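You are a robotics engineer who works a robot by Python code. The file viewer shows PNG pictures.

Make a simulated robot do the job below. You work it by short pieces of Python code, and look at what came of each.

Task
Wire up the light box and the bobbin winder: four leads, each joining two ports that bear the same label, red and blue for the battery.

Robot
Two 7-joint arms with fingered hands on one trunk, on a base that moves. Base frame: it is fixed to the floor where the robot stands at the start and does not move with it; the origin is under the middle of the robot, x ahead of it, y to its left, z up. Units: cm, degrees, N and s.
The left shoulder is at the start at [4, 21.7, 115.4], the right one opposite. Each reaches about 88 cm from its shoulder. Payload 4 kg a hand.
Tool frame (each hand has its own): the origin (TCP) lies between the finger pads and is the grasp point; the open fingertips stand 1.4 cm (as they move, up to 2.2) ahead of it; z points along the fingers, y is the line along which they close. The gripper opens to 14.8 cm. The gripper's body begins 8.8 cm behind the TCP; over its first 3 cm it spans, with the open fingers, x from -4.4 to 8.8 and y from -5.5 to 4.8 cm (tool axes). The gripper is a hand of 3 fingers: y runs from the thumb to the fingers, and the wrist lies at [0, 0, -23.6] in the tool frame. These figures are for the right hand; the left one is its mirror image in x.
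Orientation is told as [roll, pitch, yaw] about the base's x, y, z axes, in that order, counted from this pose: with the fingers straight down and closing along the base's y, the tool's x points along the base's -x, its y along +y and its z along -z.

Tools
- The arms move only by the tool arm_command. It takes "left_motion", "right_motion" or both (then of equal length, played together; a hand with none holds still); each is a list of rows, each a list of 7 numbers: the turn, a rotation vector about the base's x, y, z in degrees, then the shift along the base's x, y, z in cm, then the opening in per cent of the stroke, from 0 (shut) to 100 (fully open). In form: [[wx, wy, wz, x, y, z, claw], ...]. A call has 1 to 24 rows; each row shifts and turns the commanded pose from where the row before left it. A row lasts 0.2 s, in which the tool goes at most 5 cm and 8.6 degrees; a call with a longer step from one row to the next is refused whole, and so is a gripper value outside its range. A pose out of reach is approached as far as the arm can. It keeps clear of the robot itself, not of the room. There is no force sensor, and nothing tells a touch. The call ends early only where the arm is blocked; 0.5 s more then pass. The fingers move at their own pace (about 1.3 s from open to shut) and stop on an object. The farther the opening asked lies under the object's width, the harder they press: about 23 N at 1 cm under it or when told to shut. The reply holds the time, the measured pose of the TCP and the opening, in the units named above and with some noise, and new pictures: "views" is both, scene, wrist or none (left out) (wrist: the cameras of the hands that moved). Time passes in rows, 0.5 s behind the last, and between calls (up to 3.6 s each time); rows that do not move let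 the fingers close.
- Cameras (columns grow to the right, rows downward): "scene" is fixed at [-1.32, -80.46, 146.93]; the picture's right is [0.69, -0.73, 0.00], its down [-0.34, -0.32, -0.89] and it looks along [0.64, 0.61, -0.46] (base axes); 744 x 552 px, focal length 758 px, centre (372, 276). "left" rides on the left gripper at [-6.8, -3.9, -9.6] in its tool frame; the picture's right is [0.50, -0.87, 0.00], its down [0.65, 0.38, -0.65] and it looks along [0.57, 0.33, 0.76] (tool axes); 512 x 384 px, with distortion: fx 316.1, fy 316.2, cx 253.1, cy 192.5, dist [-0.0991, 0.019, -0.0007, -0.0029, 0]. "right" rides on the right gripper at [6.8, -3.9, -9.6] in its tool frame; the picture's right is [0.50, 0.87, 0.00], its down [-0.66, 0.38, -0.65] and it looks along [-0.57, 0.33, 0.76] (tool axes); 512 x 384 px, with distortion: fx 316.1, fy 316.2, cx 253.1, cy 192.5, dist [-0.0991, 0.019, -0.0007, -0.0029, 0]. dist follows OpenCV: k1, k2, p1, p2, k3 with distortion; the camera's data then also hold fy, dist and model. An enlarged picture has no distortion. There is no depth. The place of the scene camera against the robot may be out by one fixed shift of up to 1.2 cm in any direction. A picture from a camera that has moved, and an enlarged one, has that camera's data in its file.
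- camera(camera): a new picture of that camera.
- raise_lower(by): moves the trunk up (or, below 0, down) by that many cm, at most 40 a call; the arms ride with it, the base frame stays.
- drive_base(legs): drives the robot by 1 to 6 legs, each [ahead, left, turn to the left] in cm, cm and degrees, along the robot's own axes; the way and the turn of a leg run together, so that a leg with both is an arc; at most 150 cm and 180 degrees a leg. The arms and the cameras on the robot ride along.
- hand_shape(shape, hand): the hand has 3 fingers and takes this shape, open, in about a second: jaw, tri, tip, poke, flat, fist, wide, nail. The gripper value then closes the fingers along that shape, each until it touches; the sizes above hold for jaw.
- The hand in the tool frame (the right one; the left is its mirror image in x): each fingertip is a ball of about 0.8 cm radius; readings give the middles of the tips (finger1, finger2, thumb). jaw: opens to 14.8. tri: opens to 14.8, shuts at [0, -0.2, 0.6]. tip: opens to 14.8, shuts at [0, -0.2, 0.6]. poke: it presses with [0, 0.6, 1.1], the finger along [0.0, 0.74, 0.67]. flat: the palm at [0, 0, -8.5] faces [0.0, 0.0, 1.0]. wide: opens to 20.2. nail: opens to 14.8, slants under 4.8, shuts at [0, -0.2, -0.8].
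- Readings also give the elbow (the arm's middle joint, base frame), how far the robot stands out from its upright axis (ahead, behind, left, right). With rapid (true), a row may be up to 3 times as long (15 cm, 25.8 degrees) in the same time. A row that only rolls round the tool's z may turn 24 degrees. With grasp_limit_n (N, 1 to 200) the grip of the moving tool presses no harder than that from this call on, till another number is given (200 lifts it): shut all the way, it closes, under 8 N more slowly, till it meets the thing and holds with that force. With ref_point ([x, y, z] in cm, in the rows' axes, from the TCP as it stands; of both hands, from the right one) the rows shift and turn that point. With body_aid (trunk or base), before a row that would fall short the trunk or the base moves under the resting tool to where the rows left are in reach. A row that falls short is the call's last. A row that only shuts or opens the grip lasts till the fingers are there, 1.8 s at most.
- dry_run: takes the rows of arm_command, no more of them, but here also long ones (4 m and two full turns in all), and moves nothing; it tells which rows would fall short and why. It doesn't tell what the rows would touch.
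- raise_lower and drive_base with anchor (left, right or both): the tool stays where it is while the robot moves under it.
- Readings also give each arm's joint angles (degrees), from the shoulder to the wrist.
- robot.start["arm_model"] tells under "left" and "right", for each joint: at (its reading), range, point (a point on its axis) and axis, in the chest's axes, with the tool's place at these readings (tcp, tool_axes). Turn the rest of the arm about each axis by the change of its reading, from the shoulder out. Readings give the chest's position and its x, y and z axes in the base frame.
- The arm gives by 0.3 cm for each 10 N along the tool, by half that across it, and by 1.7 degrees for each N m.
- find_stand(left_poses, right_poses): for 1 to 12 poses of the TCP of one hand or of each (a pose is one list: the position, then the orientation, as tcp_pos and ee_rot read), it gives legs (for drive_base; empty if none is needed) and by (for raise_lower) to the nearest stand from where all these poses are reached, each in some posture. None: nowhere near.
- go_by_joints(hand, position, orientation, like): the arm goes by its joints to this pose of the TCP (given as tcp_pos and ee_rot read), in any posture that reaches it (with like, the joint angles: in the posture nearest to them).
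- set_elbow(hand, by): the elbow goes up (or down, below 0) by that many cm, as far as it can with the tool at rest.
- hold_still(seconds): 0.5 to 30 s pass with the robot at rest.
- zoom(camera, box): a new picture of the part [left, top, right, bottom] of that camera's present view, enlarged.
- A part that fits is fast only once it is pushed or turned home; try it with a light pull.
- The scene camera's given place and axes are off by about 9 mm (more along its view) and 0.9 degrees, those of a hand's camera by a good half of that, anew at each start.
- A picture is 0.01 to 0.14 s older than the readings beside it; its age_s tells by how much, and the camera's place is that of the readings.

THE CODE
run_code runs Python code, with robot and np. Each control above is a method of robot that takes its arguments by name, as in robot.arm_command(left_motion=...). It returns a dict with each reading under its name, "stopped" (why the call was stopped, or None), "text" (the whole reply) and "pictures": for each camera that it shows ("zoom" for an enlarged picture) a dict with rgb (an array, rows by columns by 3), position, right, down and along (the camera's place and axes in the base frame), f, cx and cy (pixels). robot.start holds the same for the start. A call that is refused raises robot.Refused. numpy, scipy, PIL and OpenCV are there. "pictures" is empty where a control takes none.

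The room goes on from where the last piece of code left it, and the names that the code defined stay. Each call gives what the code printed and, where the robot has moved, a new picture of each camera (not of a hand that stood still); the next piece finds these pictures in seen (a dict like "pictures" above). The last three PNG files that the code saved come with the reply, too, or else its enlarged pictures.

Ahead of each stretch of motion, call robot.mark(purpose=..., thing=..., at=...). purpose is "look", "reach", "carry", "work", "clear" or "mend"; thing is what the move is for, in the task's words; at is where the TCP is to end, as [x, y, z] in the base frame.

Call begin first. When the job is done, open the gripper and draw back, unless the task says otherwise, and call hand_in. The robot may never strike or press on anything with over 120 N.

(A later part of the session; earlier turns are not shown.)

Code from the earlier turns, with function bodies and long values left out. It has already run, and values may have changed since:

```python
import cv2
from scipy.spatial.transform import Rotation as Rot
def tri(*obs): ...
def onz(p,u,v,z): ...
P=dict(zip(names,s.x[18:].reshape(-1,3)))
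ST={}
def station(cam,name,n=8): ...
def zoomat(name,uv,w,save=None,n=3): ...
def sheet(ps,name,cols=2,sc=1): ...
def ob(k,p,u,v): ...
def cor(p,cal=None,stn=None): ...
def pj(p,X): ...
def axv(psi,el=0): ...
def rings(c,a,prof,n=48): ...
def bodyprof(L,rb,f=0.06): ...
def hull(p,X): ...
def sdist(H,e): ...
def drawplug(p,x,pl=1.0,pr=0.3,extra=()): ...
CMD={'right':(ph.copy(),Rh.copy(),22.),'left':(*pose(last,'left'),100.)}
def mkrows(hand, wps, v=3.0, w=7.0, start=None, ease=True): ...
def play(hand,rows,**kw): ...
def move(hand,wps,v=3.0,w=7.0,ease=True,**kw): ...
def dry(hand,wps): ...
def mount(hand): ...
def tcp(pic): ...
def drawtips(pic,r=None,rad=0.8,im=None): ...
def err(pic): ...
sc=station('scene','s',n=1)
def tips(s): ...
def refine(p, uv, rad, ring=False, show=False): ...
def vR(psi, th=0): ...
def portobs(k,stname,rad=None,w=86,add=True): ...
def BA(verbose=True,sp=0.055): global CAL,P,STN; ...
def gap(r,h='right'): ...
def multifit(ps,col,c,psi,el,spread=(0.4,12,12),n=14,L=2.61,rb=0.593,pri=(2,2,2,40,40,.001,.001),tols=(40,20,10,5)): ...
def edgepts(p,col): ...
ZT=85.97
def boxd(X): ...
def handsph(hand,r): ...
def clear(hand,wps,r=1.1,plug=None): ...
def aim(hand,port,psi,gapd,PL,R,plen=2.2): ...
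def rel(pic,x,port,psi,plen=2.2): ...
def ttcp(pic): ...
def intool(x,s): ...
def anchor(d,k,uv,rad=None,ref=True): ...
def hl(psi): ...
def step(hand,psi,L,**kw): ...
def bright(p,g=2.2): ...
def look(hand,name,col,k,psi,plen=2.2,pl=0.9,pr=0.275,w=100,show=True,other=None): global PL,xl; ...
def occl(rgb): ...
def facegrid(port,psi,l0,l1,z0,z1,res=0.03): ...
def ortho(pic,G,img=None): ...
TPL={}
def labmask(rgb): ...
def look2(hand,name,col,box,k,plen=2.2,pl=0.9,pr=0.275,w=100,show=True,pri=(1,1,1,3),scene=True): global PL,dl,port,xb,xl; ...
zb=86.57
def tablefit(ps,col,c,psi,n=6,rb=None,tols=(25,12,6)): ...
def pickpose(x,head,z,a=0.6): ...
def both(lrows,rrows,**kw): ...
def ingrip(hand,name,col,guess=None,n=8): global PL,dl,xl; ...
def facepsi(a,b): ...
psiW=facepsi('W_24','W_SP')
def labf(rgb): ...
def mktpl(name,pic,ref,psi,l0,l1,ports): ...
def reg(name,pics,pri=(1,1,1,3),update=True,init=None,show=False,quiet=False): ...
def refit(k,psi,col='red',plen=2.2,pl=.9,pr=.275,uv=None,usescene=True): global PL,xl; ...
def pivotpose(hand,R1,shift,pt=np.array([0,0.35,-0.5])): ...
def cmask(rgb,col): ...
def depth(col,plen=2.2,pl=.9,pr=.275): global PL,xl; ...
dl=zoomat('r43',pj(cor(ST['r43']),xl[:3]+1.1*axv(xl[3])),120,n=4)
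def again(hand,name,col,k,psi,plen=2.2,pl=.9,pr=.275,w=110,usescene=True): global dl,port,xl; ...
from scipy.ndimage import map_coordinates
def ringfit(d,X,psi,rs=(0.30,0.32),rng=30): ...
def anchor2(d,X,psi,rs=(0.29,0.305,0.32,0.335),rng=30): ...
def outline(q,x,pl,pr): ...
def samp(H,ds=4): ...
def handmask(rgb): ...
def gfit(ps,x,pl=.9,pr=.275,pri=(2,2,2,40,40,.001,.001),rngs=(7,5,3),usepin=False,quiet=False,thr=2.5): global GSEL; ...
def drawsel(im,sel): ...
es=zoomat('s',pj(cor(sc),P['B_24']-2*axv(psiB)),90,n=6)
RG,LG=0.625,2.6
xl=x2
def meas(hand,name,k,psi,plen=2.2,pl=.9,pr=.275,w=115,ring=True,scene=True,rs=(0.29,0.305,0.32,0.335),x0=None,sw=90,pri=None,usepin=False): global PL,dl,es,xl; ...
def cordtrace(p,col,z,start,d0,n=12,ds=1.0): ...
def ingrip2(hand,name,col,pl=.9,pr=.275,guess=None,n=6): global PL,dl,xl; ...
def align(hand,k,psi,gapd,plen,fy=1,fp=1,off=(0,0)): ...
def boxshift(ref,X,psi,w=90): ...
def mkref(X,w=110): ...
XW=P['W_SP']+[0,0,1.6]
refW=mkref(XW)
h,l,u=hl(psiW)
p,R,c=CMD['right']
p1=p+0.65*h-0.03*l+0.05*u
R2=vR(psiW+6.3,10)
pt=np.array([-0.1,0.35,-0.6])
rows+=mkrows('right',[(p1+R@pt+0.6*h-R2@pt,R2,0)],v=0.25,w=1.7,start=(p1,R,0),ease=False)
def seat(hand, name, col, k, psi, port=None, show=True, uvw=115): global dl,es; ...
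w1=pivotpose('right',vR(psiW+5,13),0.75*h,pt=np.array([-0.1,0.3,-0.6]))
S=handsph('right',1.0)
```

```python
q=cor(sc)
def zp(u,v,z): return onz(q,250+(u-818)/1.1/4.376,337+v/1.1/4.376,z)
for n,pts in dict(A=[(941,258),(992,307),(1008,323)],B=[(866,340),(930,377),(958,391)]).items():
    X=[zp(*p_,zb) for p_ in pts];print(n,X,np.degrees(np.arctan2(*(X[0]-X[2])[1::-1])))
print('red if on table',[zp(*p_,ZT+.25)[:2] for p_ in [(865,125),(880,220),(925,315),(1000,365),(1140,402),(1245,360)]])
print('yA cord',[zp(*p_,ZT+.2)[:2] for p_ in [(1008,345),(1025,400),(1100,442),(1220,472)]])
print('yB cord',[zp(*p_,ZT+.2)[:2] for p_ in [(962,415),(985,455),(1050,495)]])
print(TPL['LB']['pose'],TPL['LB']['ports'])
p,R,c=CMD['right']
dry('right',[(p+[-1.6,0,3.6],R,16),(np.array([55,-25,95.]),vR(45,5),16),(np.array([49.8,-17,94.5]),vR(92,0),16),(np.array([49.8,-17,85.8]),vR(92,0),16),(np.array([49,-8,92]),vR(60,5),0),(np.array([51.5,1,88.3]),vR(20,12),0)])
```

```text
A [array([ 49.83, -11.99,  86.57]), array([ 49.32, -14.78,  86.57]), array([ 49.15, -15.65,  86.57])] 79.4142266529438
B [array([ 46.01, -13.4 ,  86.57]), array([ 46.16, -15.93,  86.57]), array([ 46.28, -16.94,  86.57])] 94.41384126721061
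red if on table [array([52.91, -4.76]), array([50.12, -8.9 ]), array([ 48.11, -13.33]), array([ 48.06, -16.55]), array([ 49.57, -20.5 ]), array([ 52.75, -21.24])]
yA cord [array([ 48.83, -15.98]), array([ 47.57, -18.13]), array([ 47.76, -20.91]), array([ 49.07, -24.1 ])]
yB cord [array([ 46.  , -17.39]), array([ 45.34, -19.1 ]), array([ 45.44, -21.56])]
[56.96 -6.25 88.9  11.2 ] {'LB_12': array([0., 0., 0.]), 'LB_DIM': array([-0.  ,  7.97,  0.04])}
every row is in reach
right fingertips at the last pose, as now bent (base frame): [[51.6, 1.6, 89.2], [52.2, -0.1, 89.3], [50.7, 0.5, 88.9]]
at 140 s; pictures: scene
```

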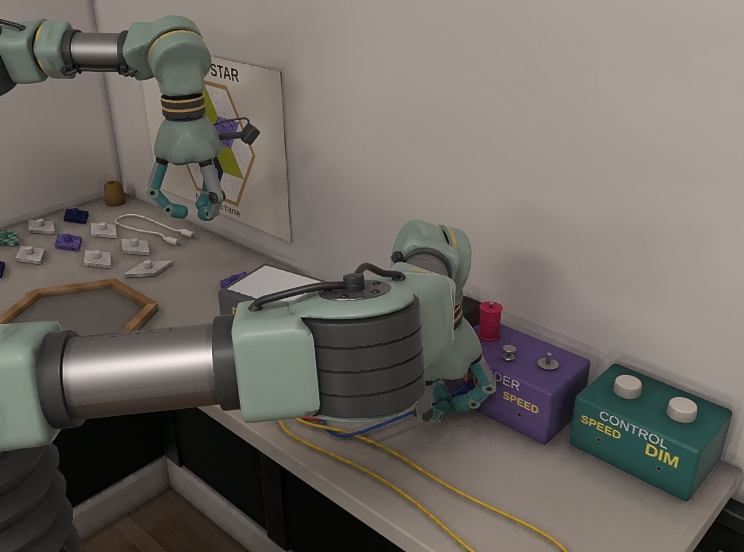

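```python
p,R,c=CMD['right']
robot.mark(purpose='clear',thing='blue lead',at=list(map(float,p+[-1.6,0,3.6])))
play('right',[[0,0,0,0,0,0,9],[0,0,0,-0.2,0,0.4,13],[0,0,0,-0.4,0,1.2,16],[0,0,0,-1.2,0.2,2.0,16]])
robot.mark(purpose='reach',thing='yellow lead',at=[49.2,-16.2,85.8])
wps=[(np.array([54.5,-25,95.]),vR(42,6),16),(np.array([49.2,-16.3,94.3]),vR(85,0),16)]
clear('right',wps,r=1.9)
move('right',wps,v=3.2,w=7.3)
s=station('right','r55',n=2)
dA=zoomat('r55',pj(cor(s),np.array([49,-15.5,zb])),200,n=3)
es=zoomat('s',(300,405),150,n=5)
sheet([bright(dA,1.4),bright(es,1.4)],'a',sc=1.2)
```

```text
t 142.7 stopped None [59.43, -32.43, 92.08] [13.1, 0.0, -82.9] w 2.31 [[1.7, 1.02, -0.81], [-1.77, 0.98, -0.73], [0.05, -1.87, -0.76]] q [100.6, 48.8, -108.3, 88.1, 113.3, -81.5, 55.8] el [29.74, -46.96, 119.64] chest [0.55, -0.09, 115.78]
  meas-cmd [ 0.09 -0.19  0.08] [ 0.01 -0.1   0.1 ]
{'W': (2.67, 8, 0.04)}
t 146.2 stopped None [49.24, -16.46, 94.39] [0.1, 0.1, -5.0] w 2.31 [[1.7, 1.02, -0.81], [-1.77, 0.98, -0.73], [0.05, -1.87, -0.76]] q [100.7, 35.6, -101.0, 103.4, 128.2, -100.2, 12.4] el [34.84, -40.62, 121.5] chest [0.6, 0.0, 115.7]
  meas-cmd [ 0.04 -0.16  0.09] [ 0.11  0.09 -0.  ]
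r55 pos [ 42.06 -19.82 104.02] sd [0. 0. 0.] rot sd [0. 0. 0.]
at 146 s; pictures: scene, right, a.png
```

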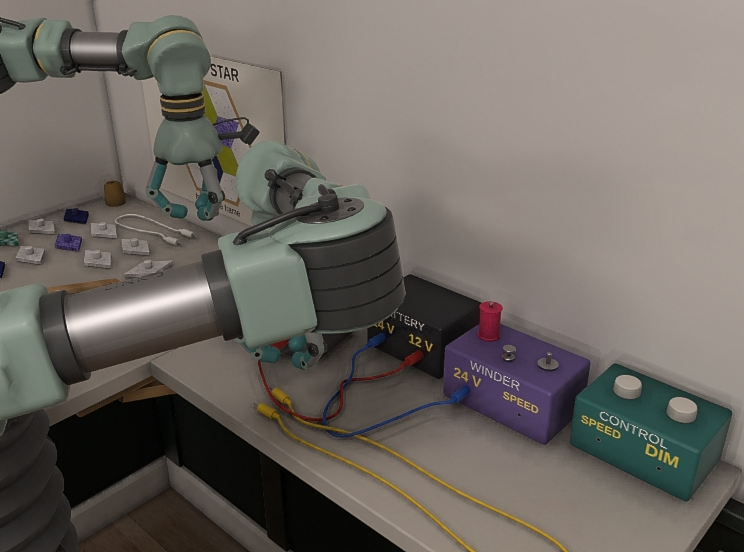

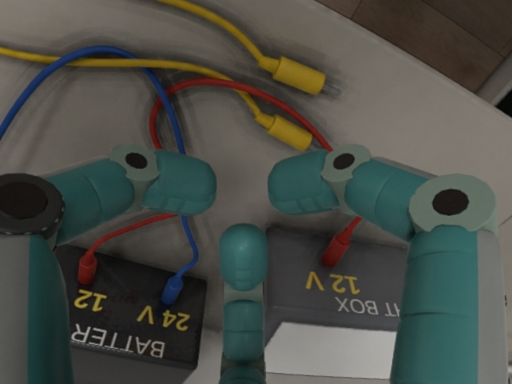

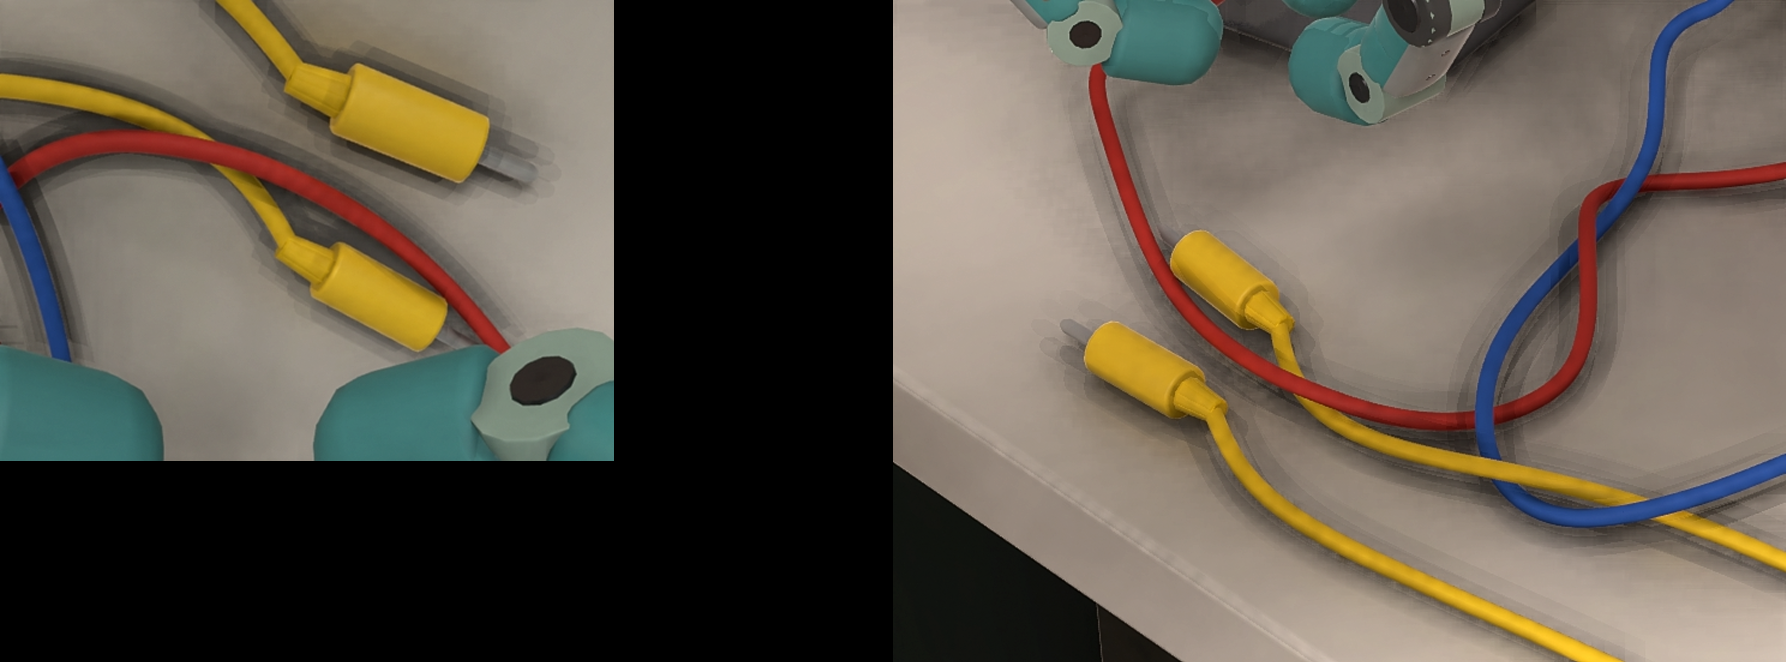

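```python
YP=dict(plen=2.65,pl=1.35,pr=.18)
yA=tablefit([dA,es],'yellow',(49.5,-13.4),80,n=3);yB=tablefit([dA,es],'yellow',(46.1,-14.6),94,n=3)
yA=gfit([dA,es],np.r_[yA[:5],LG,.62],1.35,.18,pri=(1,1,1,40,5,.05,.05));yB=gfit([dA,es],np.r_[yB[:5],LG,.62],1.35,.18,pri=(1,1,1,40,5,.05,.05))
es2=zoomat('s',(340,390),260,n=5)
def topview(p,z,x0,x1,y0,y1,res=0.03):
    A,B=np.meshgrid(np.arange(y1,y0,-res),np.arange(x1,x0,-res));G=np.stack([B,A,np.full_like(A,z)],-1);q=cor(p)
    uv=pj(q,G.reshape(-1,3)).reshape(*G.shape[:2],2).astype(np.float32);im=cv2.remap(bright(p,1.4)['rgb'],uv[...,0],uv[...,1],cv2.INTER_CUBIC)
    for x in range(int(np.ceil(x0/2))*2,int(x1)+1,2):
        v=int((x1-x)/res);cv2.line(im,(0,v),(12,v),(0,255,0),1);cv2.putText(im,str(x),(14,v+4),0,.4,(0,255,0))
        for y in range(int(np.ceil(y0/2))*2,int(y1)+1,2): cv2.circle(im,(int((y1-y)/res),v),1,(0,255,0),-1)
    for y in range(int(np.ceil(y0/2))*2,int(y1)+1,2): cv2.putText(im,str(y),(int((y1-y)/res)-10,12),0,.4,(0,255,0))
    return im
t1=topview(ST['r55'],86.3,40,62,-28,-2);t2=topview(es2,86.3,40,62,-28,-2)
sheet([t1,t2],'a')
# 3D red cord by intersecting both masks
G=np.mgrid[46:60:0.1,-25:-5:0.1,86:90:0.1].reshape(3,-1).T
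def inm(p,col,G):
    uv=pj(cor(p),G);return map_coordinates(cmask(p['rgb'],col),[uv[:,1],uv[:,0]],order=1)
ok=(inm(ST['r55'],'red',G)>1.3)&(inm(es2,'red',G)>1.3);Rd=G[ok]
for y in np.arange(-21,-8,1.0):
    k=(np.abs(Rd[:,1]-y)<.1)&(Rd[:,0]<52)
    if k.any(): print(Rd[k].mean(0),k.sum())
```

```text
table fit 229 [ 49.54 -13.48  86.57  85.19]
table fit 271 [ 46.2  -14.75  86.57  93.78]
gfit [ 49.6  -13.49  86.45] psi 85.4 el 2.1 L 2.64 r 0.621 n [(62, 0), (42, 0)] med 0.30
gfit [ 46.2  -14.78  86.6 ] psi 93.6 el 0.2 L 2.62 r 0.621 n [(72, 0), (49, 0)] med 0.25
[ 48.57 -21.    86.91] 67
[ 48.48 -20.    86.73] 92
[ 48.11 -19.    86.89] 110
[ 47.56 -18.    87.86] 154
[ 47.44 -17.    87.73] 310
[ 47.57 -15.95  87.44] 737
[ 47.96 -15.05  87.41] 966
[ 48.3  -14.05  87.07] 937
[ 49.05 -13.05  87.  ] 634
[ 49.11 -12.06  86.87] 308
[ 49.26 -11.05  86.69] 108
at 146 s; pictures: a.png
```

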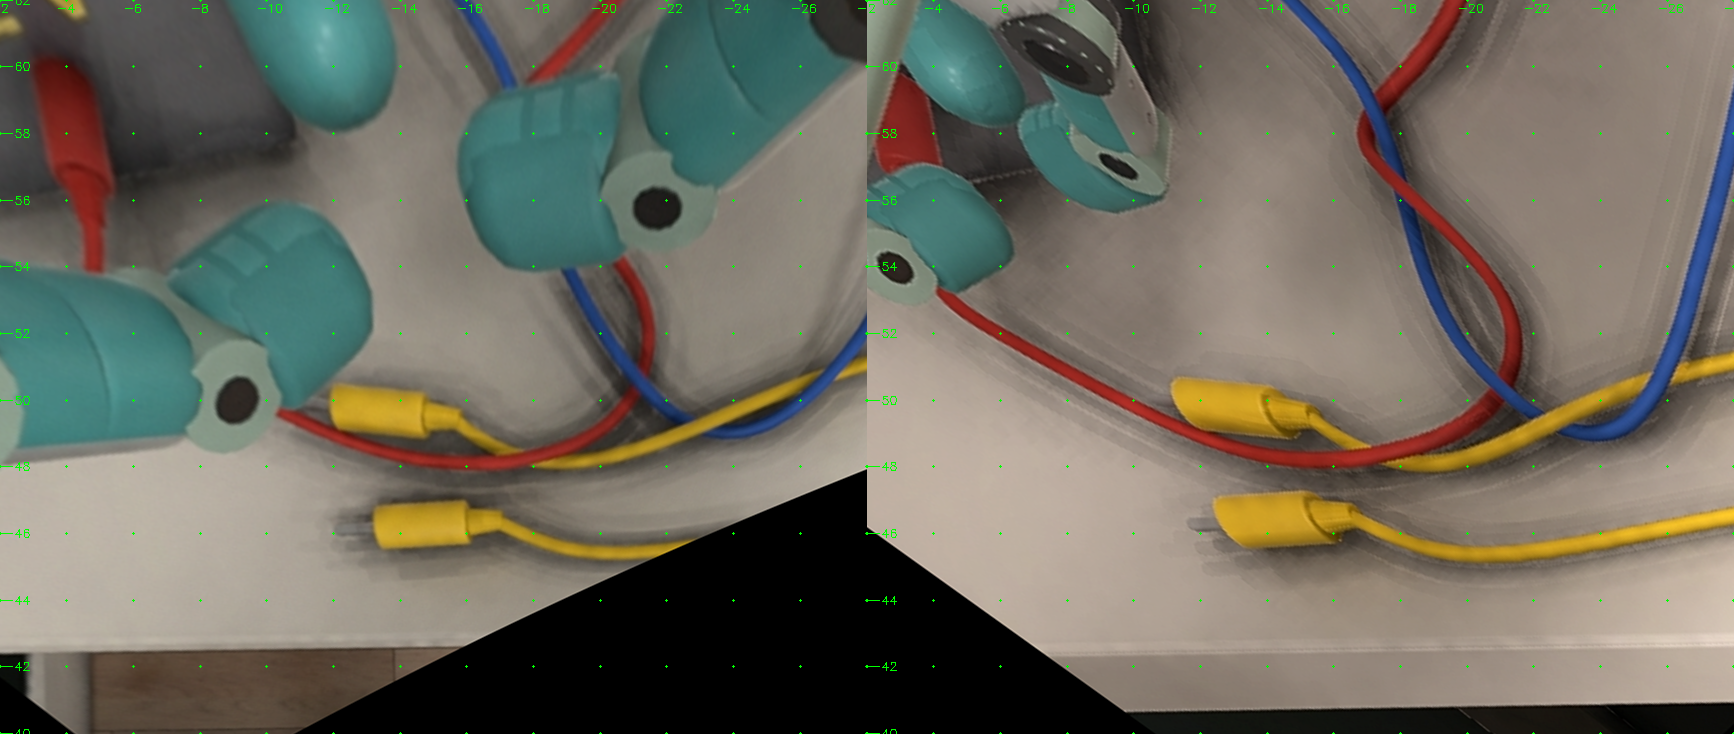

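```python
a=axv(85.3);rear=np.array([49.57,-13.48,0])-1.3*a
p0=rear+(0.65-0.4)*a+[0,0.1,86.85];R0=vR(85,0)
p1=np.array([53.4,-12.9,86.85]);R1=vR(68,0)
pm=np.array([51.2,-13.3,86.85])
wps=[(p0+[0,0,2.0],R0,0),(p0,R0,0),(pm,vR(77,0),0),(p1,R1,0)]
clear('right',wps,r=0.85)
robot.mark(purpose='reach',thing='yellow lead',at=list(map(float,p0)))
rows=mkrows('right',wps[:1],v=1.5,w=6,ease=False)+[[0,0,0,0,0,z_,0] for z_ in(-0.8,-0.6,-0.35,-0.25)]
play('right',rows)
s=station('right','r56',n=1)
sheet([drawplug(bright(zoomat('r56',(262,200),200,n=2),1.5),yA,1.35,.18),bright(zoomat('s',(285,395),100,n=3),1.5)],'a',sc=1.1)
```

```text
{'LB': (0.5, 10, 0.89)}
t 148.5 stopped None [49.6, -14.57, 87.21] [0.3, 0.0, -5.0] w 0.01 [[0.66, 0.37, -0.81], [-0.65, 0.39, -0.82], [0.06, -0.63, -0.82]] q [91.8, 32.6, -101.6, 101.2, 117.8, -94.6, 12.0] el [36.35, -38.97, 116.34] chest [0.58, -0.04, 115.7]
  meas-cmd [ 0.12 -0.14  0.36] [ 0.3  -0.03  0.  ]
r56 pos [ 42.39 -17.8   96.82] sd [0. 0. 0.] rot sd [0. 0. 0.]
at 148 s; pictures: scene, right, a.png
```

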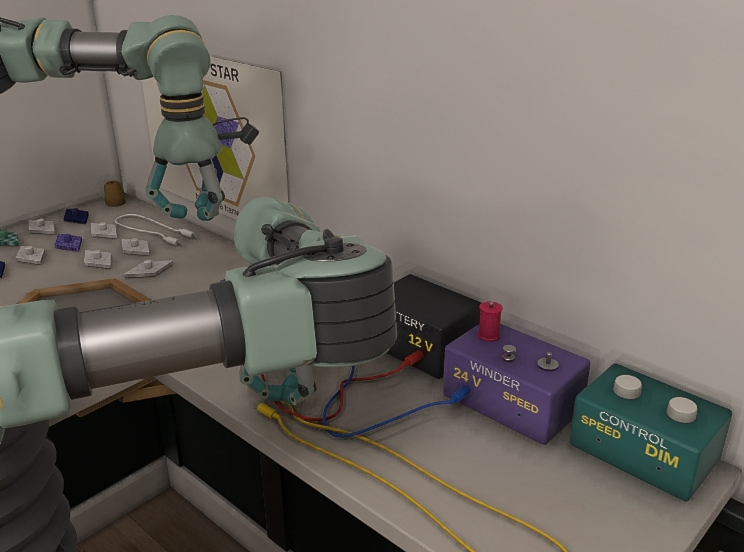

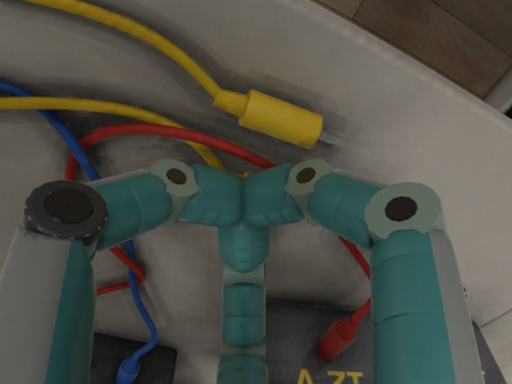

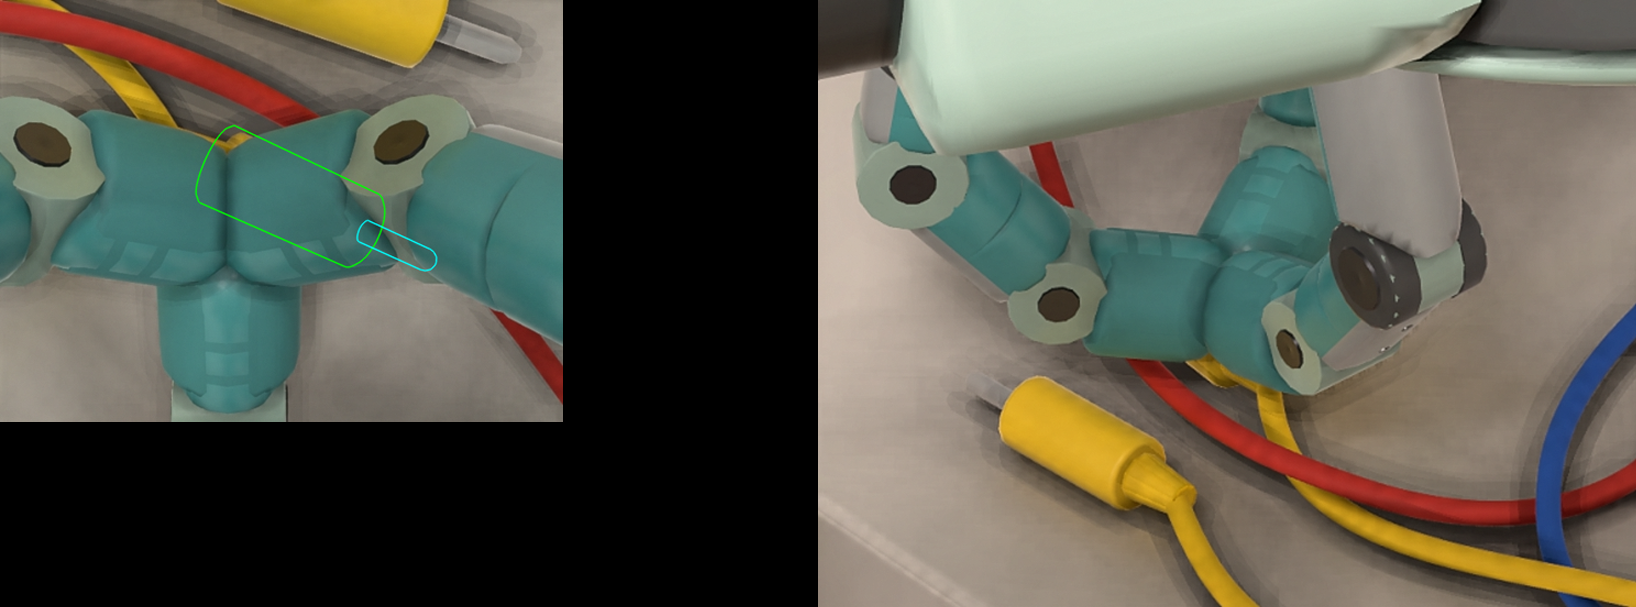

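```python
robot.mark(purpose='work',thing='yellow lead',at=[53.4,-12.9,87.0])
pm=np.array([51.1,-13.4,86.98])
move('right',[(CMD['right'][0]+[0.05,0.1,0.13],R0,0),(pm,vR(78,0),0)],v=0.6,w=3,ease=False)
s=station('right','r57',n=1)
sheet([bright(zoomat('r57',(262,200),200,n=2),1.5),bright(zoomat('s',(285,395),100,n=3),1.5)],'a',sc=1.1)
```

```text
t 149.8 stopped None [51.29, -13.56, 87.12] [0.3, 0.1, -11.6] w 0.01 [[0.59, 0.33, -0.76], [-0.65, 0.39, -0.82], [0.06, -0.63, -0.82]] q [92.1, 30.2, -102.0, 96.8, 118.6, -93.9, 16.2] el [36.94, -37.35, 116.68] chest [0.62, -0.04, 115.7]
  meas-cmd [ 0.19 -0.16  0.14] [0.31 0.04 0.4 ]
r57 pos [ 43.79 -16.22  96.8 ] sd [0. 0. 0.] rot sd [0. 0. 0.]
at 150 s; pictures: scene, right, a.png
```

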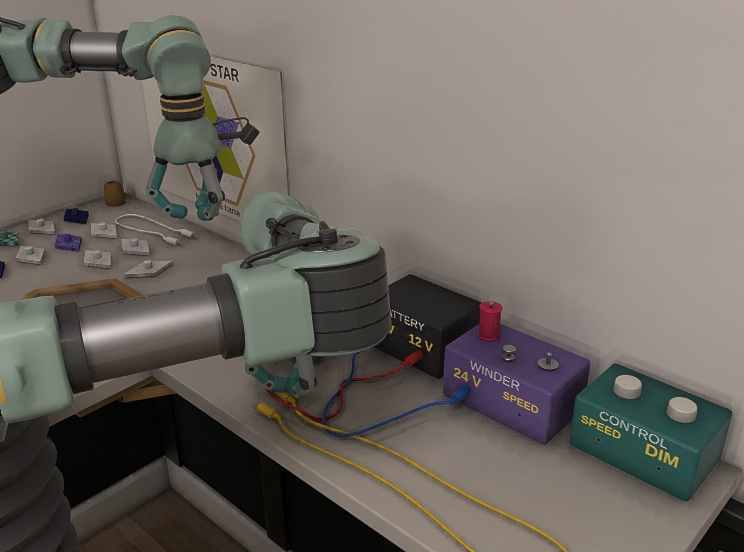

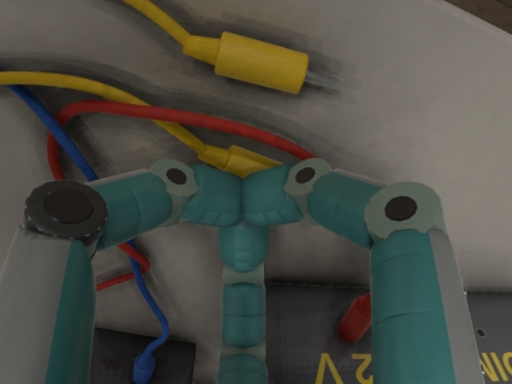

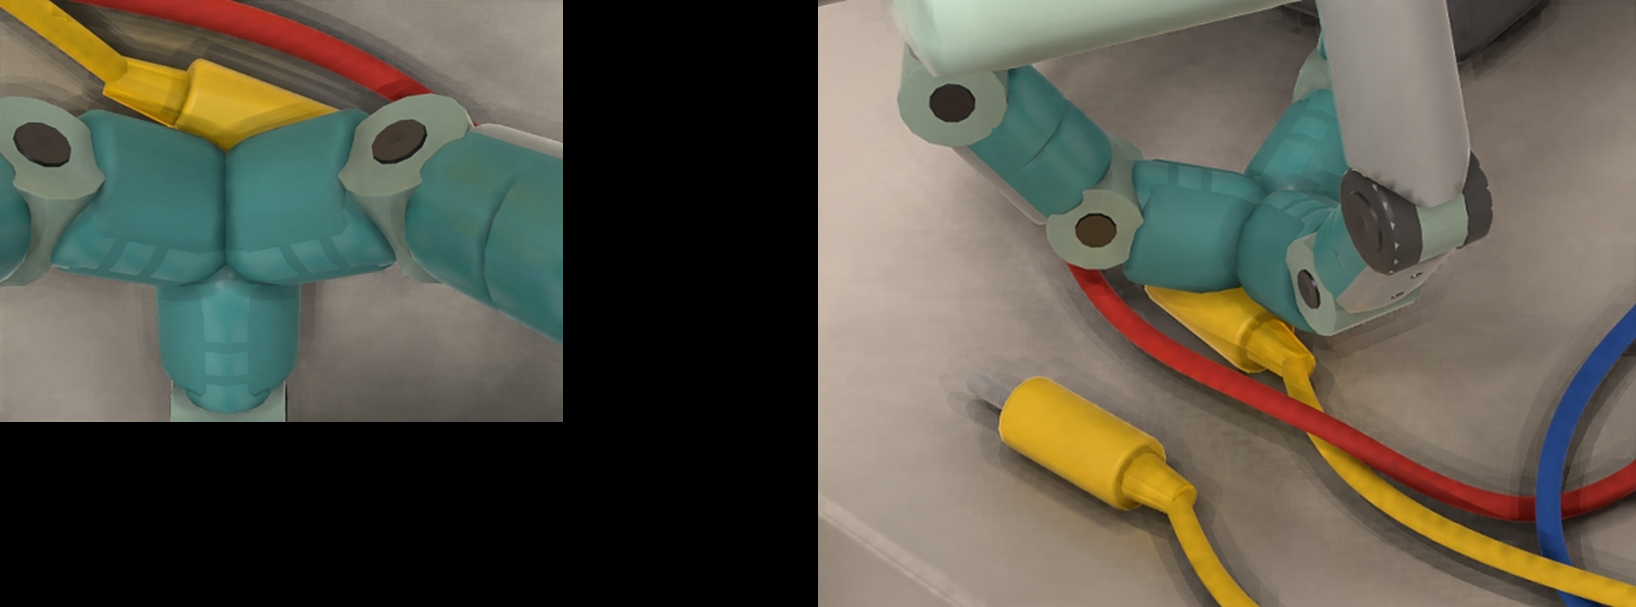

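```python
robot.mark(purpose='reach',thing='yellow lead',at=[50.1,-15.5,86.5])
p,R,c=CMD['right']
move('right',[(p+[0,0,0.8],R,0),(np.array([50.1,-15.4,88.0]),vR(82,0),14)],v=0.8,w=3,ease=False)
s=station('right','r58',n=2)
dA=zoomat('r58',(262,175),220,n=3);es=zoomat('s',(280,398),90,n=4)
sheet([bright(dA,1.5),bright(es,1.5)],'a',sc=1.2)
sheet([topview(s,86.3,42,56,-22,-8,res=.02),topview(es,86.3,42,56,-22,-8,res=.02)],'b')
```

```text
t 151.1 stopped None [50.1, -15.58, 88.09] [0.1, 0.0, -8.2] w 2.0 [[1.5, 0.89, -0.83], [-1.58, 0.98, -0.8], [0.03, -1.81, -0.83]] q [93.1, 33.6, -101.8, 100.7, 118.9, -95.0, 13.6] el [36.24, -39.63, 116.74] chest [0.55, -0.02, 115.73]
  meas-cmd [ 0.   -0.18  0.09] [ 0.1  -0.01 -0.2 ]
r58 pos [ 42.95 -18.53  97.59] sd [0. 0. 0.] rot sd [0. 0. 0.]
at 151 s; pictures: scene, right, a.png, b.png
```

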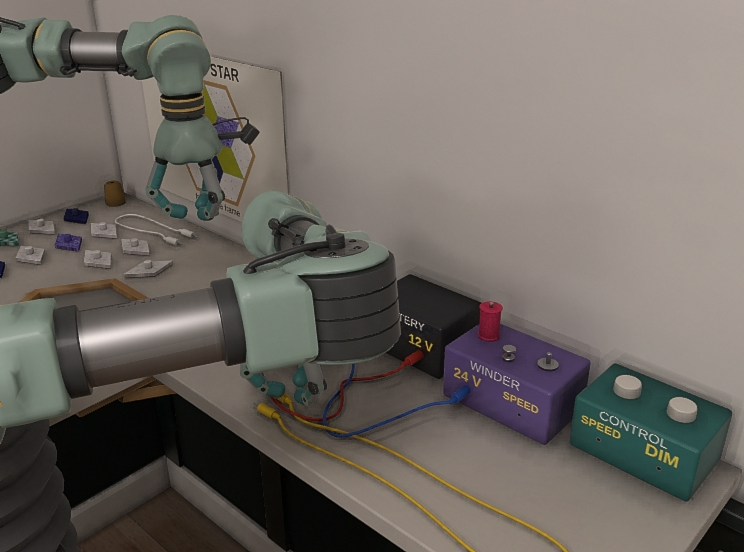

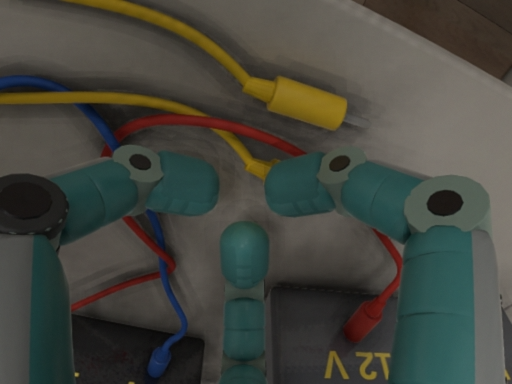

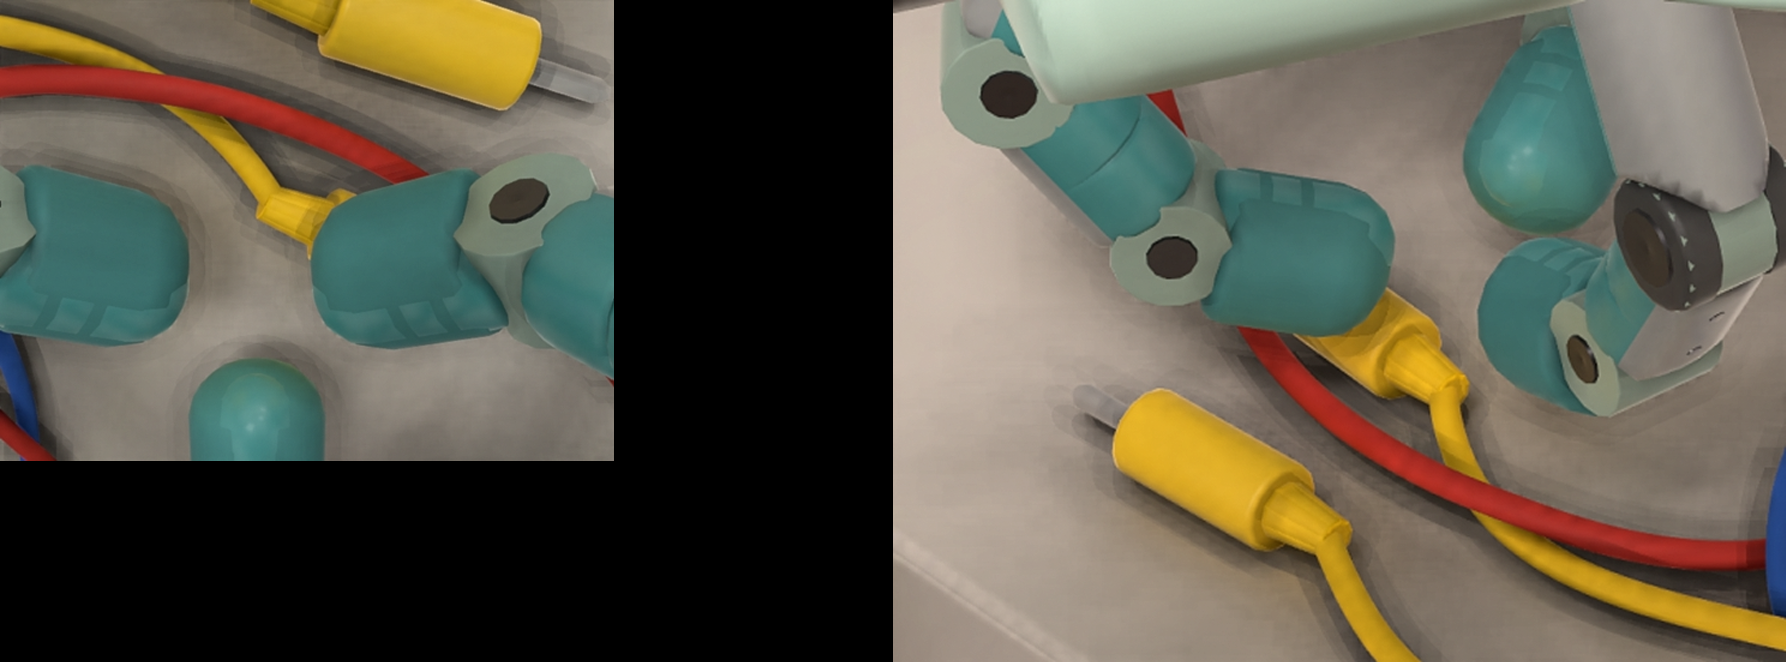

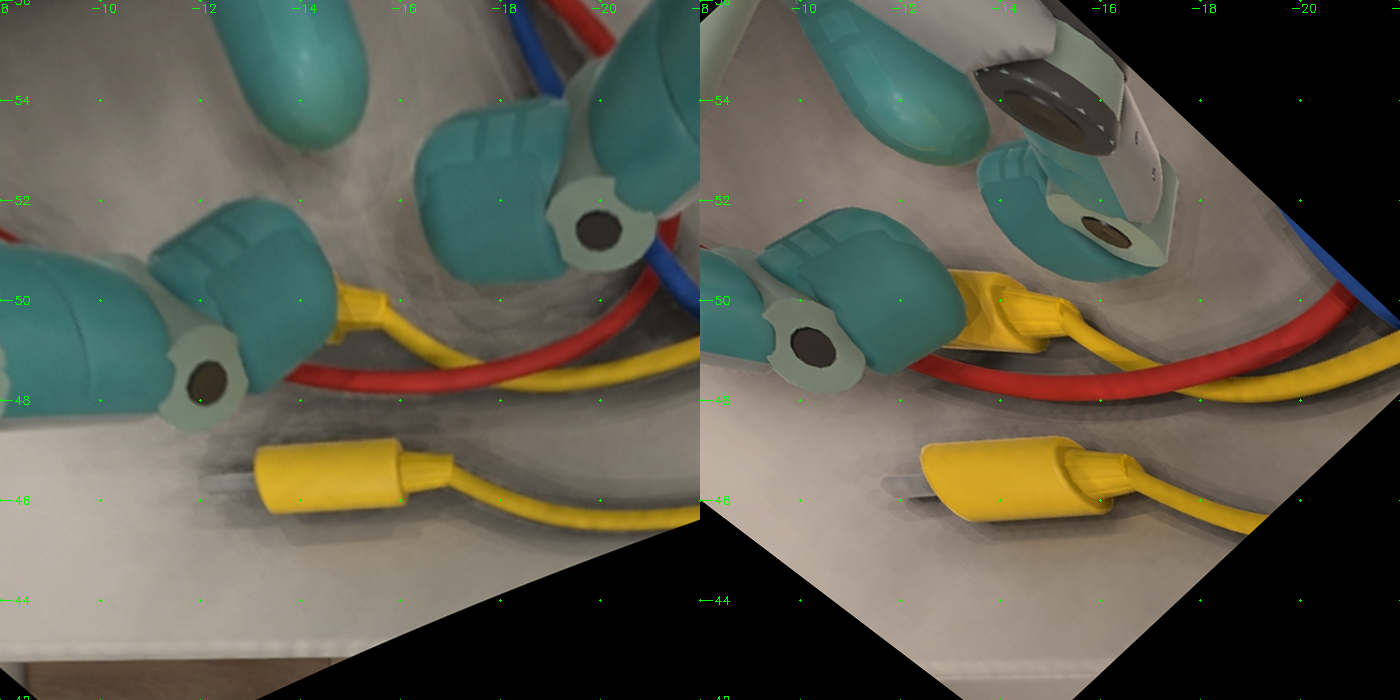

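```python
T=tri((cor(dA),266/1.2,207/1.2),(cor(es),(1452-893)/1.2,386/1.2));print(T)
print(onz(cor(dA),266/1.2,207/1.2,86.58),onz(cor(es),(1452-893)/1.2,386/1.2,86.58))
x=np.r_[49.65,-13.42,86.59,87,0,LG,RG]
yA=gfit([dA,es],x,1.35,.18,pri=(1,1,.02,20,1,.001,.001),rngs=(12,7,4,3));print('tail',yA[:3]-2.33*axv(yA[3]))
def rollR(R,psi,ang): return Rot.from_rotvec(np.radians(ang)*axv(psi)).as_matrix()@R
Rg=rollR(vR(90,0),90,10);print(Rg@[1.5,.9,0],Rg@[-1.5,.9,0])
sheet([drawplug(bright(dA,1.5),yA,1.35,.18,[yA[:3]-2.33*axv(yA[3])]),drawplug(bright(es,1.5),yA,1.35,.18,[yA[:3]-2.33*axv(yA[3])])],'a',sc=1.2)
```

```text
(array([ 49.45, -15.79,  86.8 ]), [0.08, 0.08])
[ 49.7  -15.74  86.58] [ 49.53 -15.59  86.58]
gfit [ 49.59 -13.34  86.59] psi 86.4 el 0.0 L 2.60 r 0.625 n [(1, 0), (37, 0)] med 0.21
tail [ 49.44 -15.66  86.59]
[-1.48  0.9   0.26] [ 1.48  0.9  -0.26]
at 151 s; pictures: a.png
```

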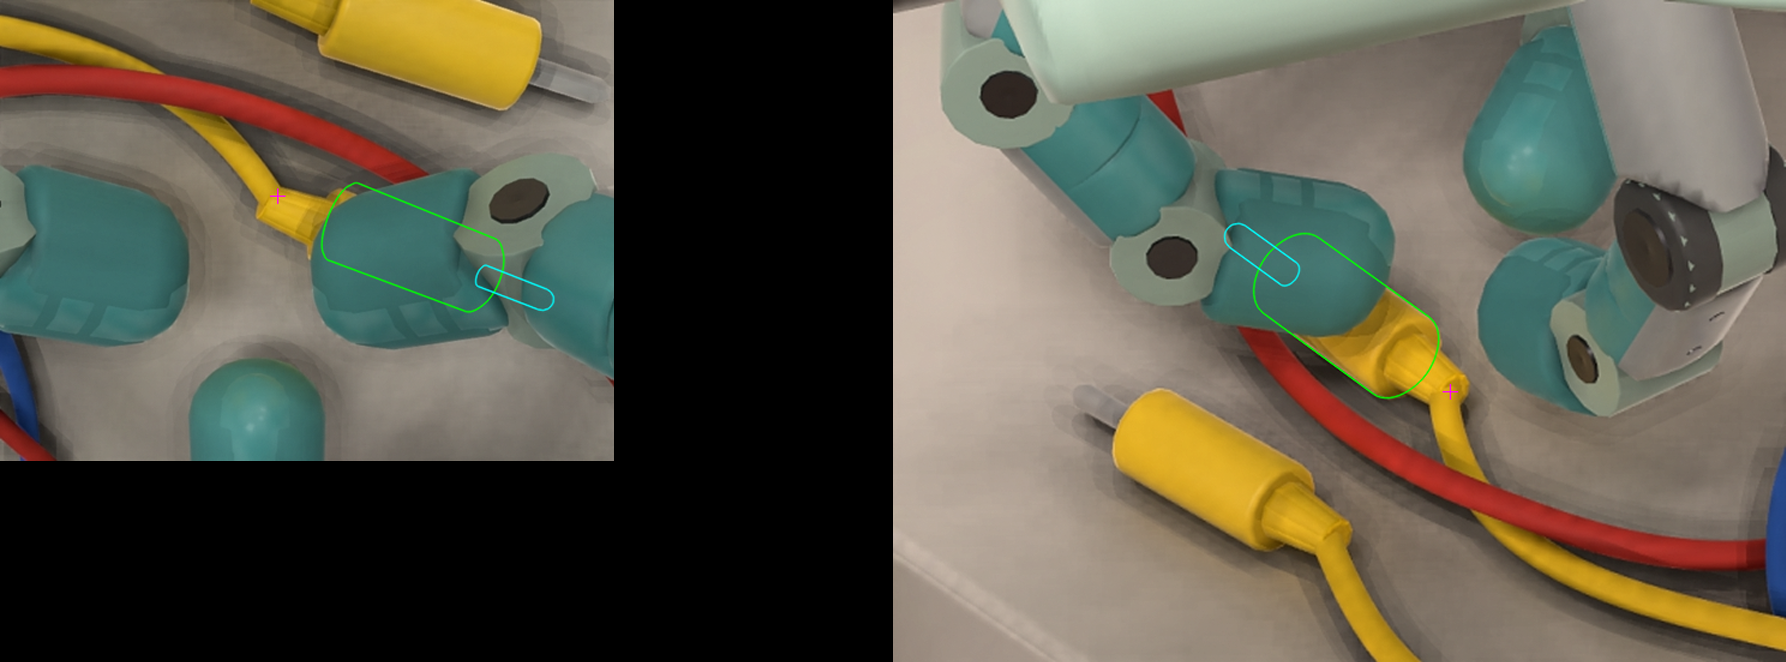

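```python
Rg=rollR(vR(91,0),91,10);g=np.array([49.42,-16.0,86.03])
robot.mark(purpose='reach',thing='yellow lead',at=list(map(float,g)))
move('right',[(g+[0,0,1.4],Rg,13),(g,Rg,13)],v=0.6,w=5,ease=False)
s=station('right','r59',n=1)
sheet([bright(zoomat('r59',(262,190),220,n=2),1.5),bright(zoomat('s',(282,402),90,n=3),1.5)],'a',sc=1.2)
```

```text
t 152.9 stopped None [49.57, -15.98, 86.16] [0.4, 9.7, 1.0] w 2.09 [[1.5, 0.89, -0.83], [-1.63, 0.83, -0.89], [0.03, -1.81, -0.83]] q [90.0, 31.4, -101.2, 91.2, 129.0, -100.5, -1.3] el [36.74, -38.24, 115.09] chest [0.55, -0.01, 115.74]
  meas-cmd [0.15 0.02 0.13] [ 0.4  -0.29 -0.07]
r59 pos [ 44.44 -20.22  96.76] sd [0. 0. 0.] rot sd [0. 0. 0.]
at 153 s; pictures: scene, right, a.png
```

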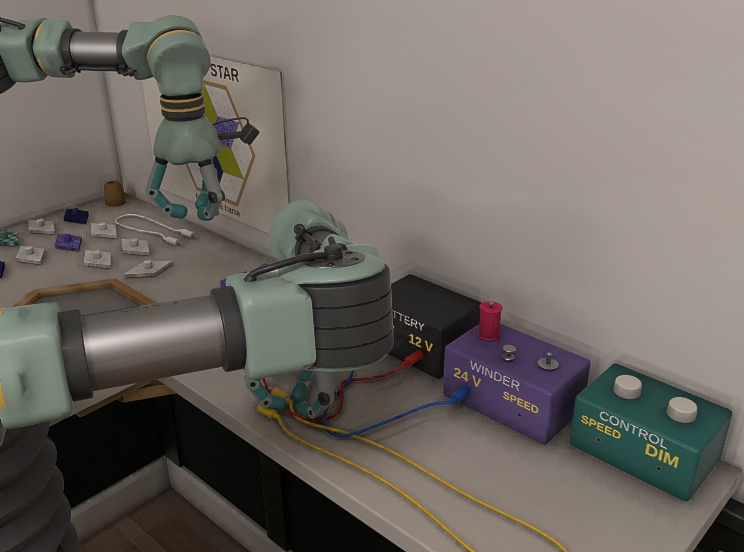

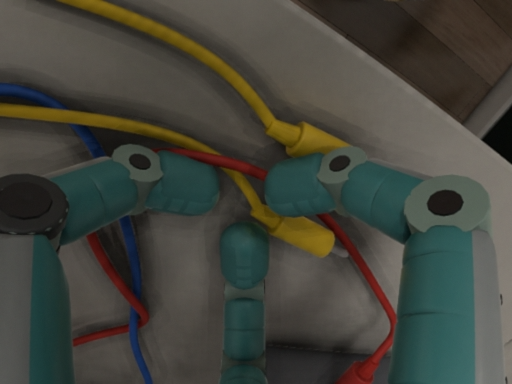

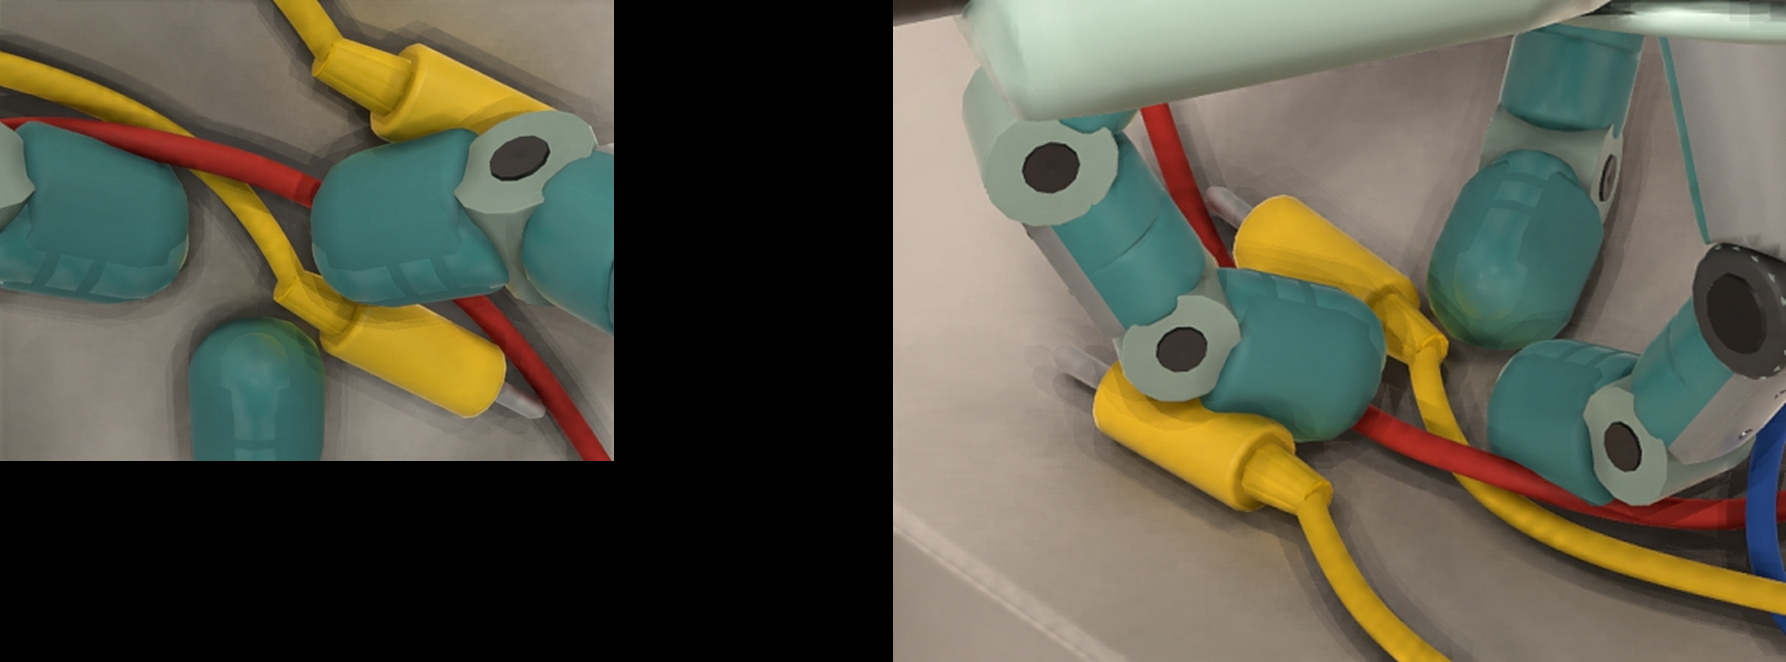

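```python
play('right',[[0,0,0,0,0,0,0]]*4,grasp_limit_n=5)
robot.mark(purpose='carry',thing='yellow lead',at=[51.0,0.9,88.3])
step('right',0,[(0,0,.5),(0.1,0,.7),(0.2,0,.7)])
ingrip2('right','r60','yellow',1.35,.18)
es=zoomat('s',(285,395),100,n=3)
sheet([drawsel(drawplug(bright(dl,1.5),xl,1.35,.18),GSEL[0]),drawplug(bright(es,1.5),xl,1.35,.18)],'a',sc=1.2)
```

```text
t 154.6 stopped None [49.45, -16.25, 86.04] [0.0, 10.2, 0.9] w 0.01 [[1.03, 0.54, -0.86], [-0.8, 0.6, -0.9], [-0.05, -0.33, -0.76]] q [90.0, 31.1, -101.4, 90.7, 129.5, -100.9, -1.4] el [36.65, -38.3, 115.25] chest [0.55, -0.02, 115.73]
  meas-cmd [ 0.03 -0.25  0.01] [-0.   0.2 -0.1]
t 155.8 stopped None [49.78, -16.2, 87.9] [0.0, 10.1, 0.9] w 0.01 [[1.03, 0.54, -0.86], [-0.8, 0.6, -0.9], [-0.05, -0.33, -0.76]] q [92.1, 31.1, -101.4, 90.6, 132.0, -102.4, -1.0] el [36.64, -37.96, 116.4] chest [0.57, -0.02, 115.73]
  meas-cmd [ 0.06 -0.2  -0.03] [-0.   0.1 -0.1]
r60 pos [ 44.9  -20.18  98.51] sd [0. 0. 0.] rot sd [0. 0. 0.]
best 266 [ 50.12 -13.31  87.78  83.93 -11.42   2.62   0.6 ]
gfit [ 50.21 -13.21  87.64] psi 85.1 el -9.5 L 2.60 r 0.613 n [(99, 0)] med 0.23
tool: centre [-0.41  2.99  0.15] axis [-0.12  0.98  0.14] tail [-0.12  0.71 -0.18] pin tip [-0.69  5.15  0.47]
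yaw in grip 7.2 sag 8.3
at 156 s; pictures: scene, right, a.png
```

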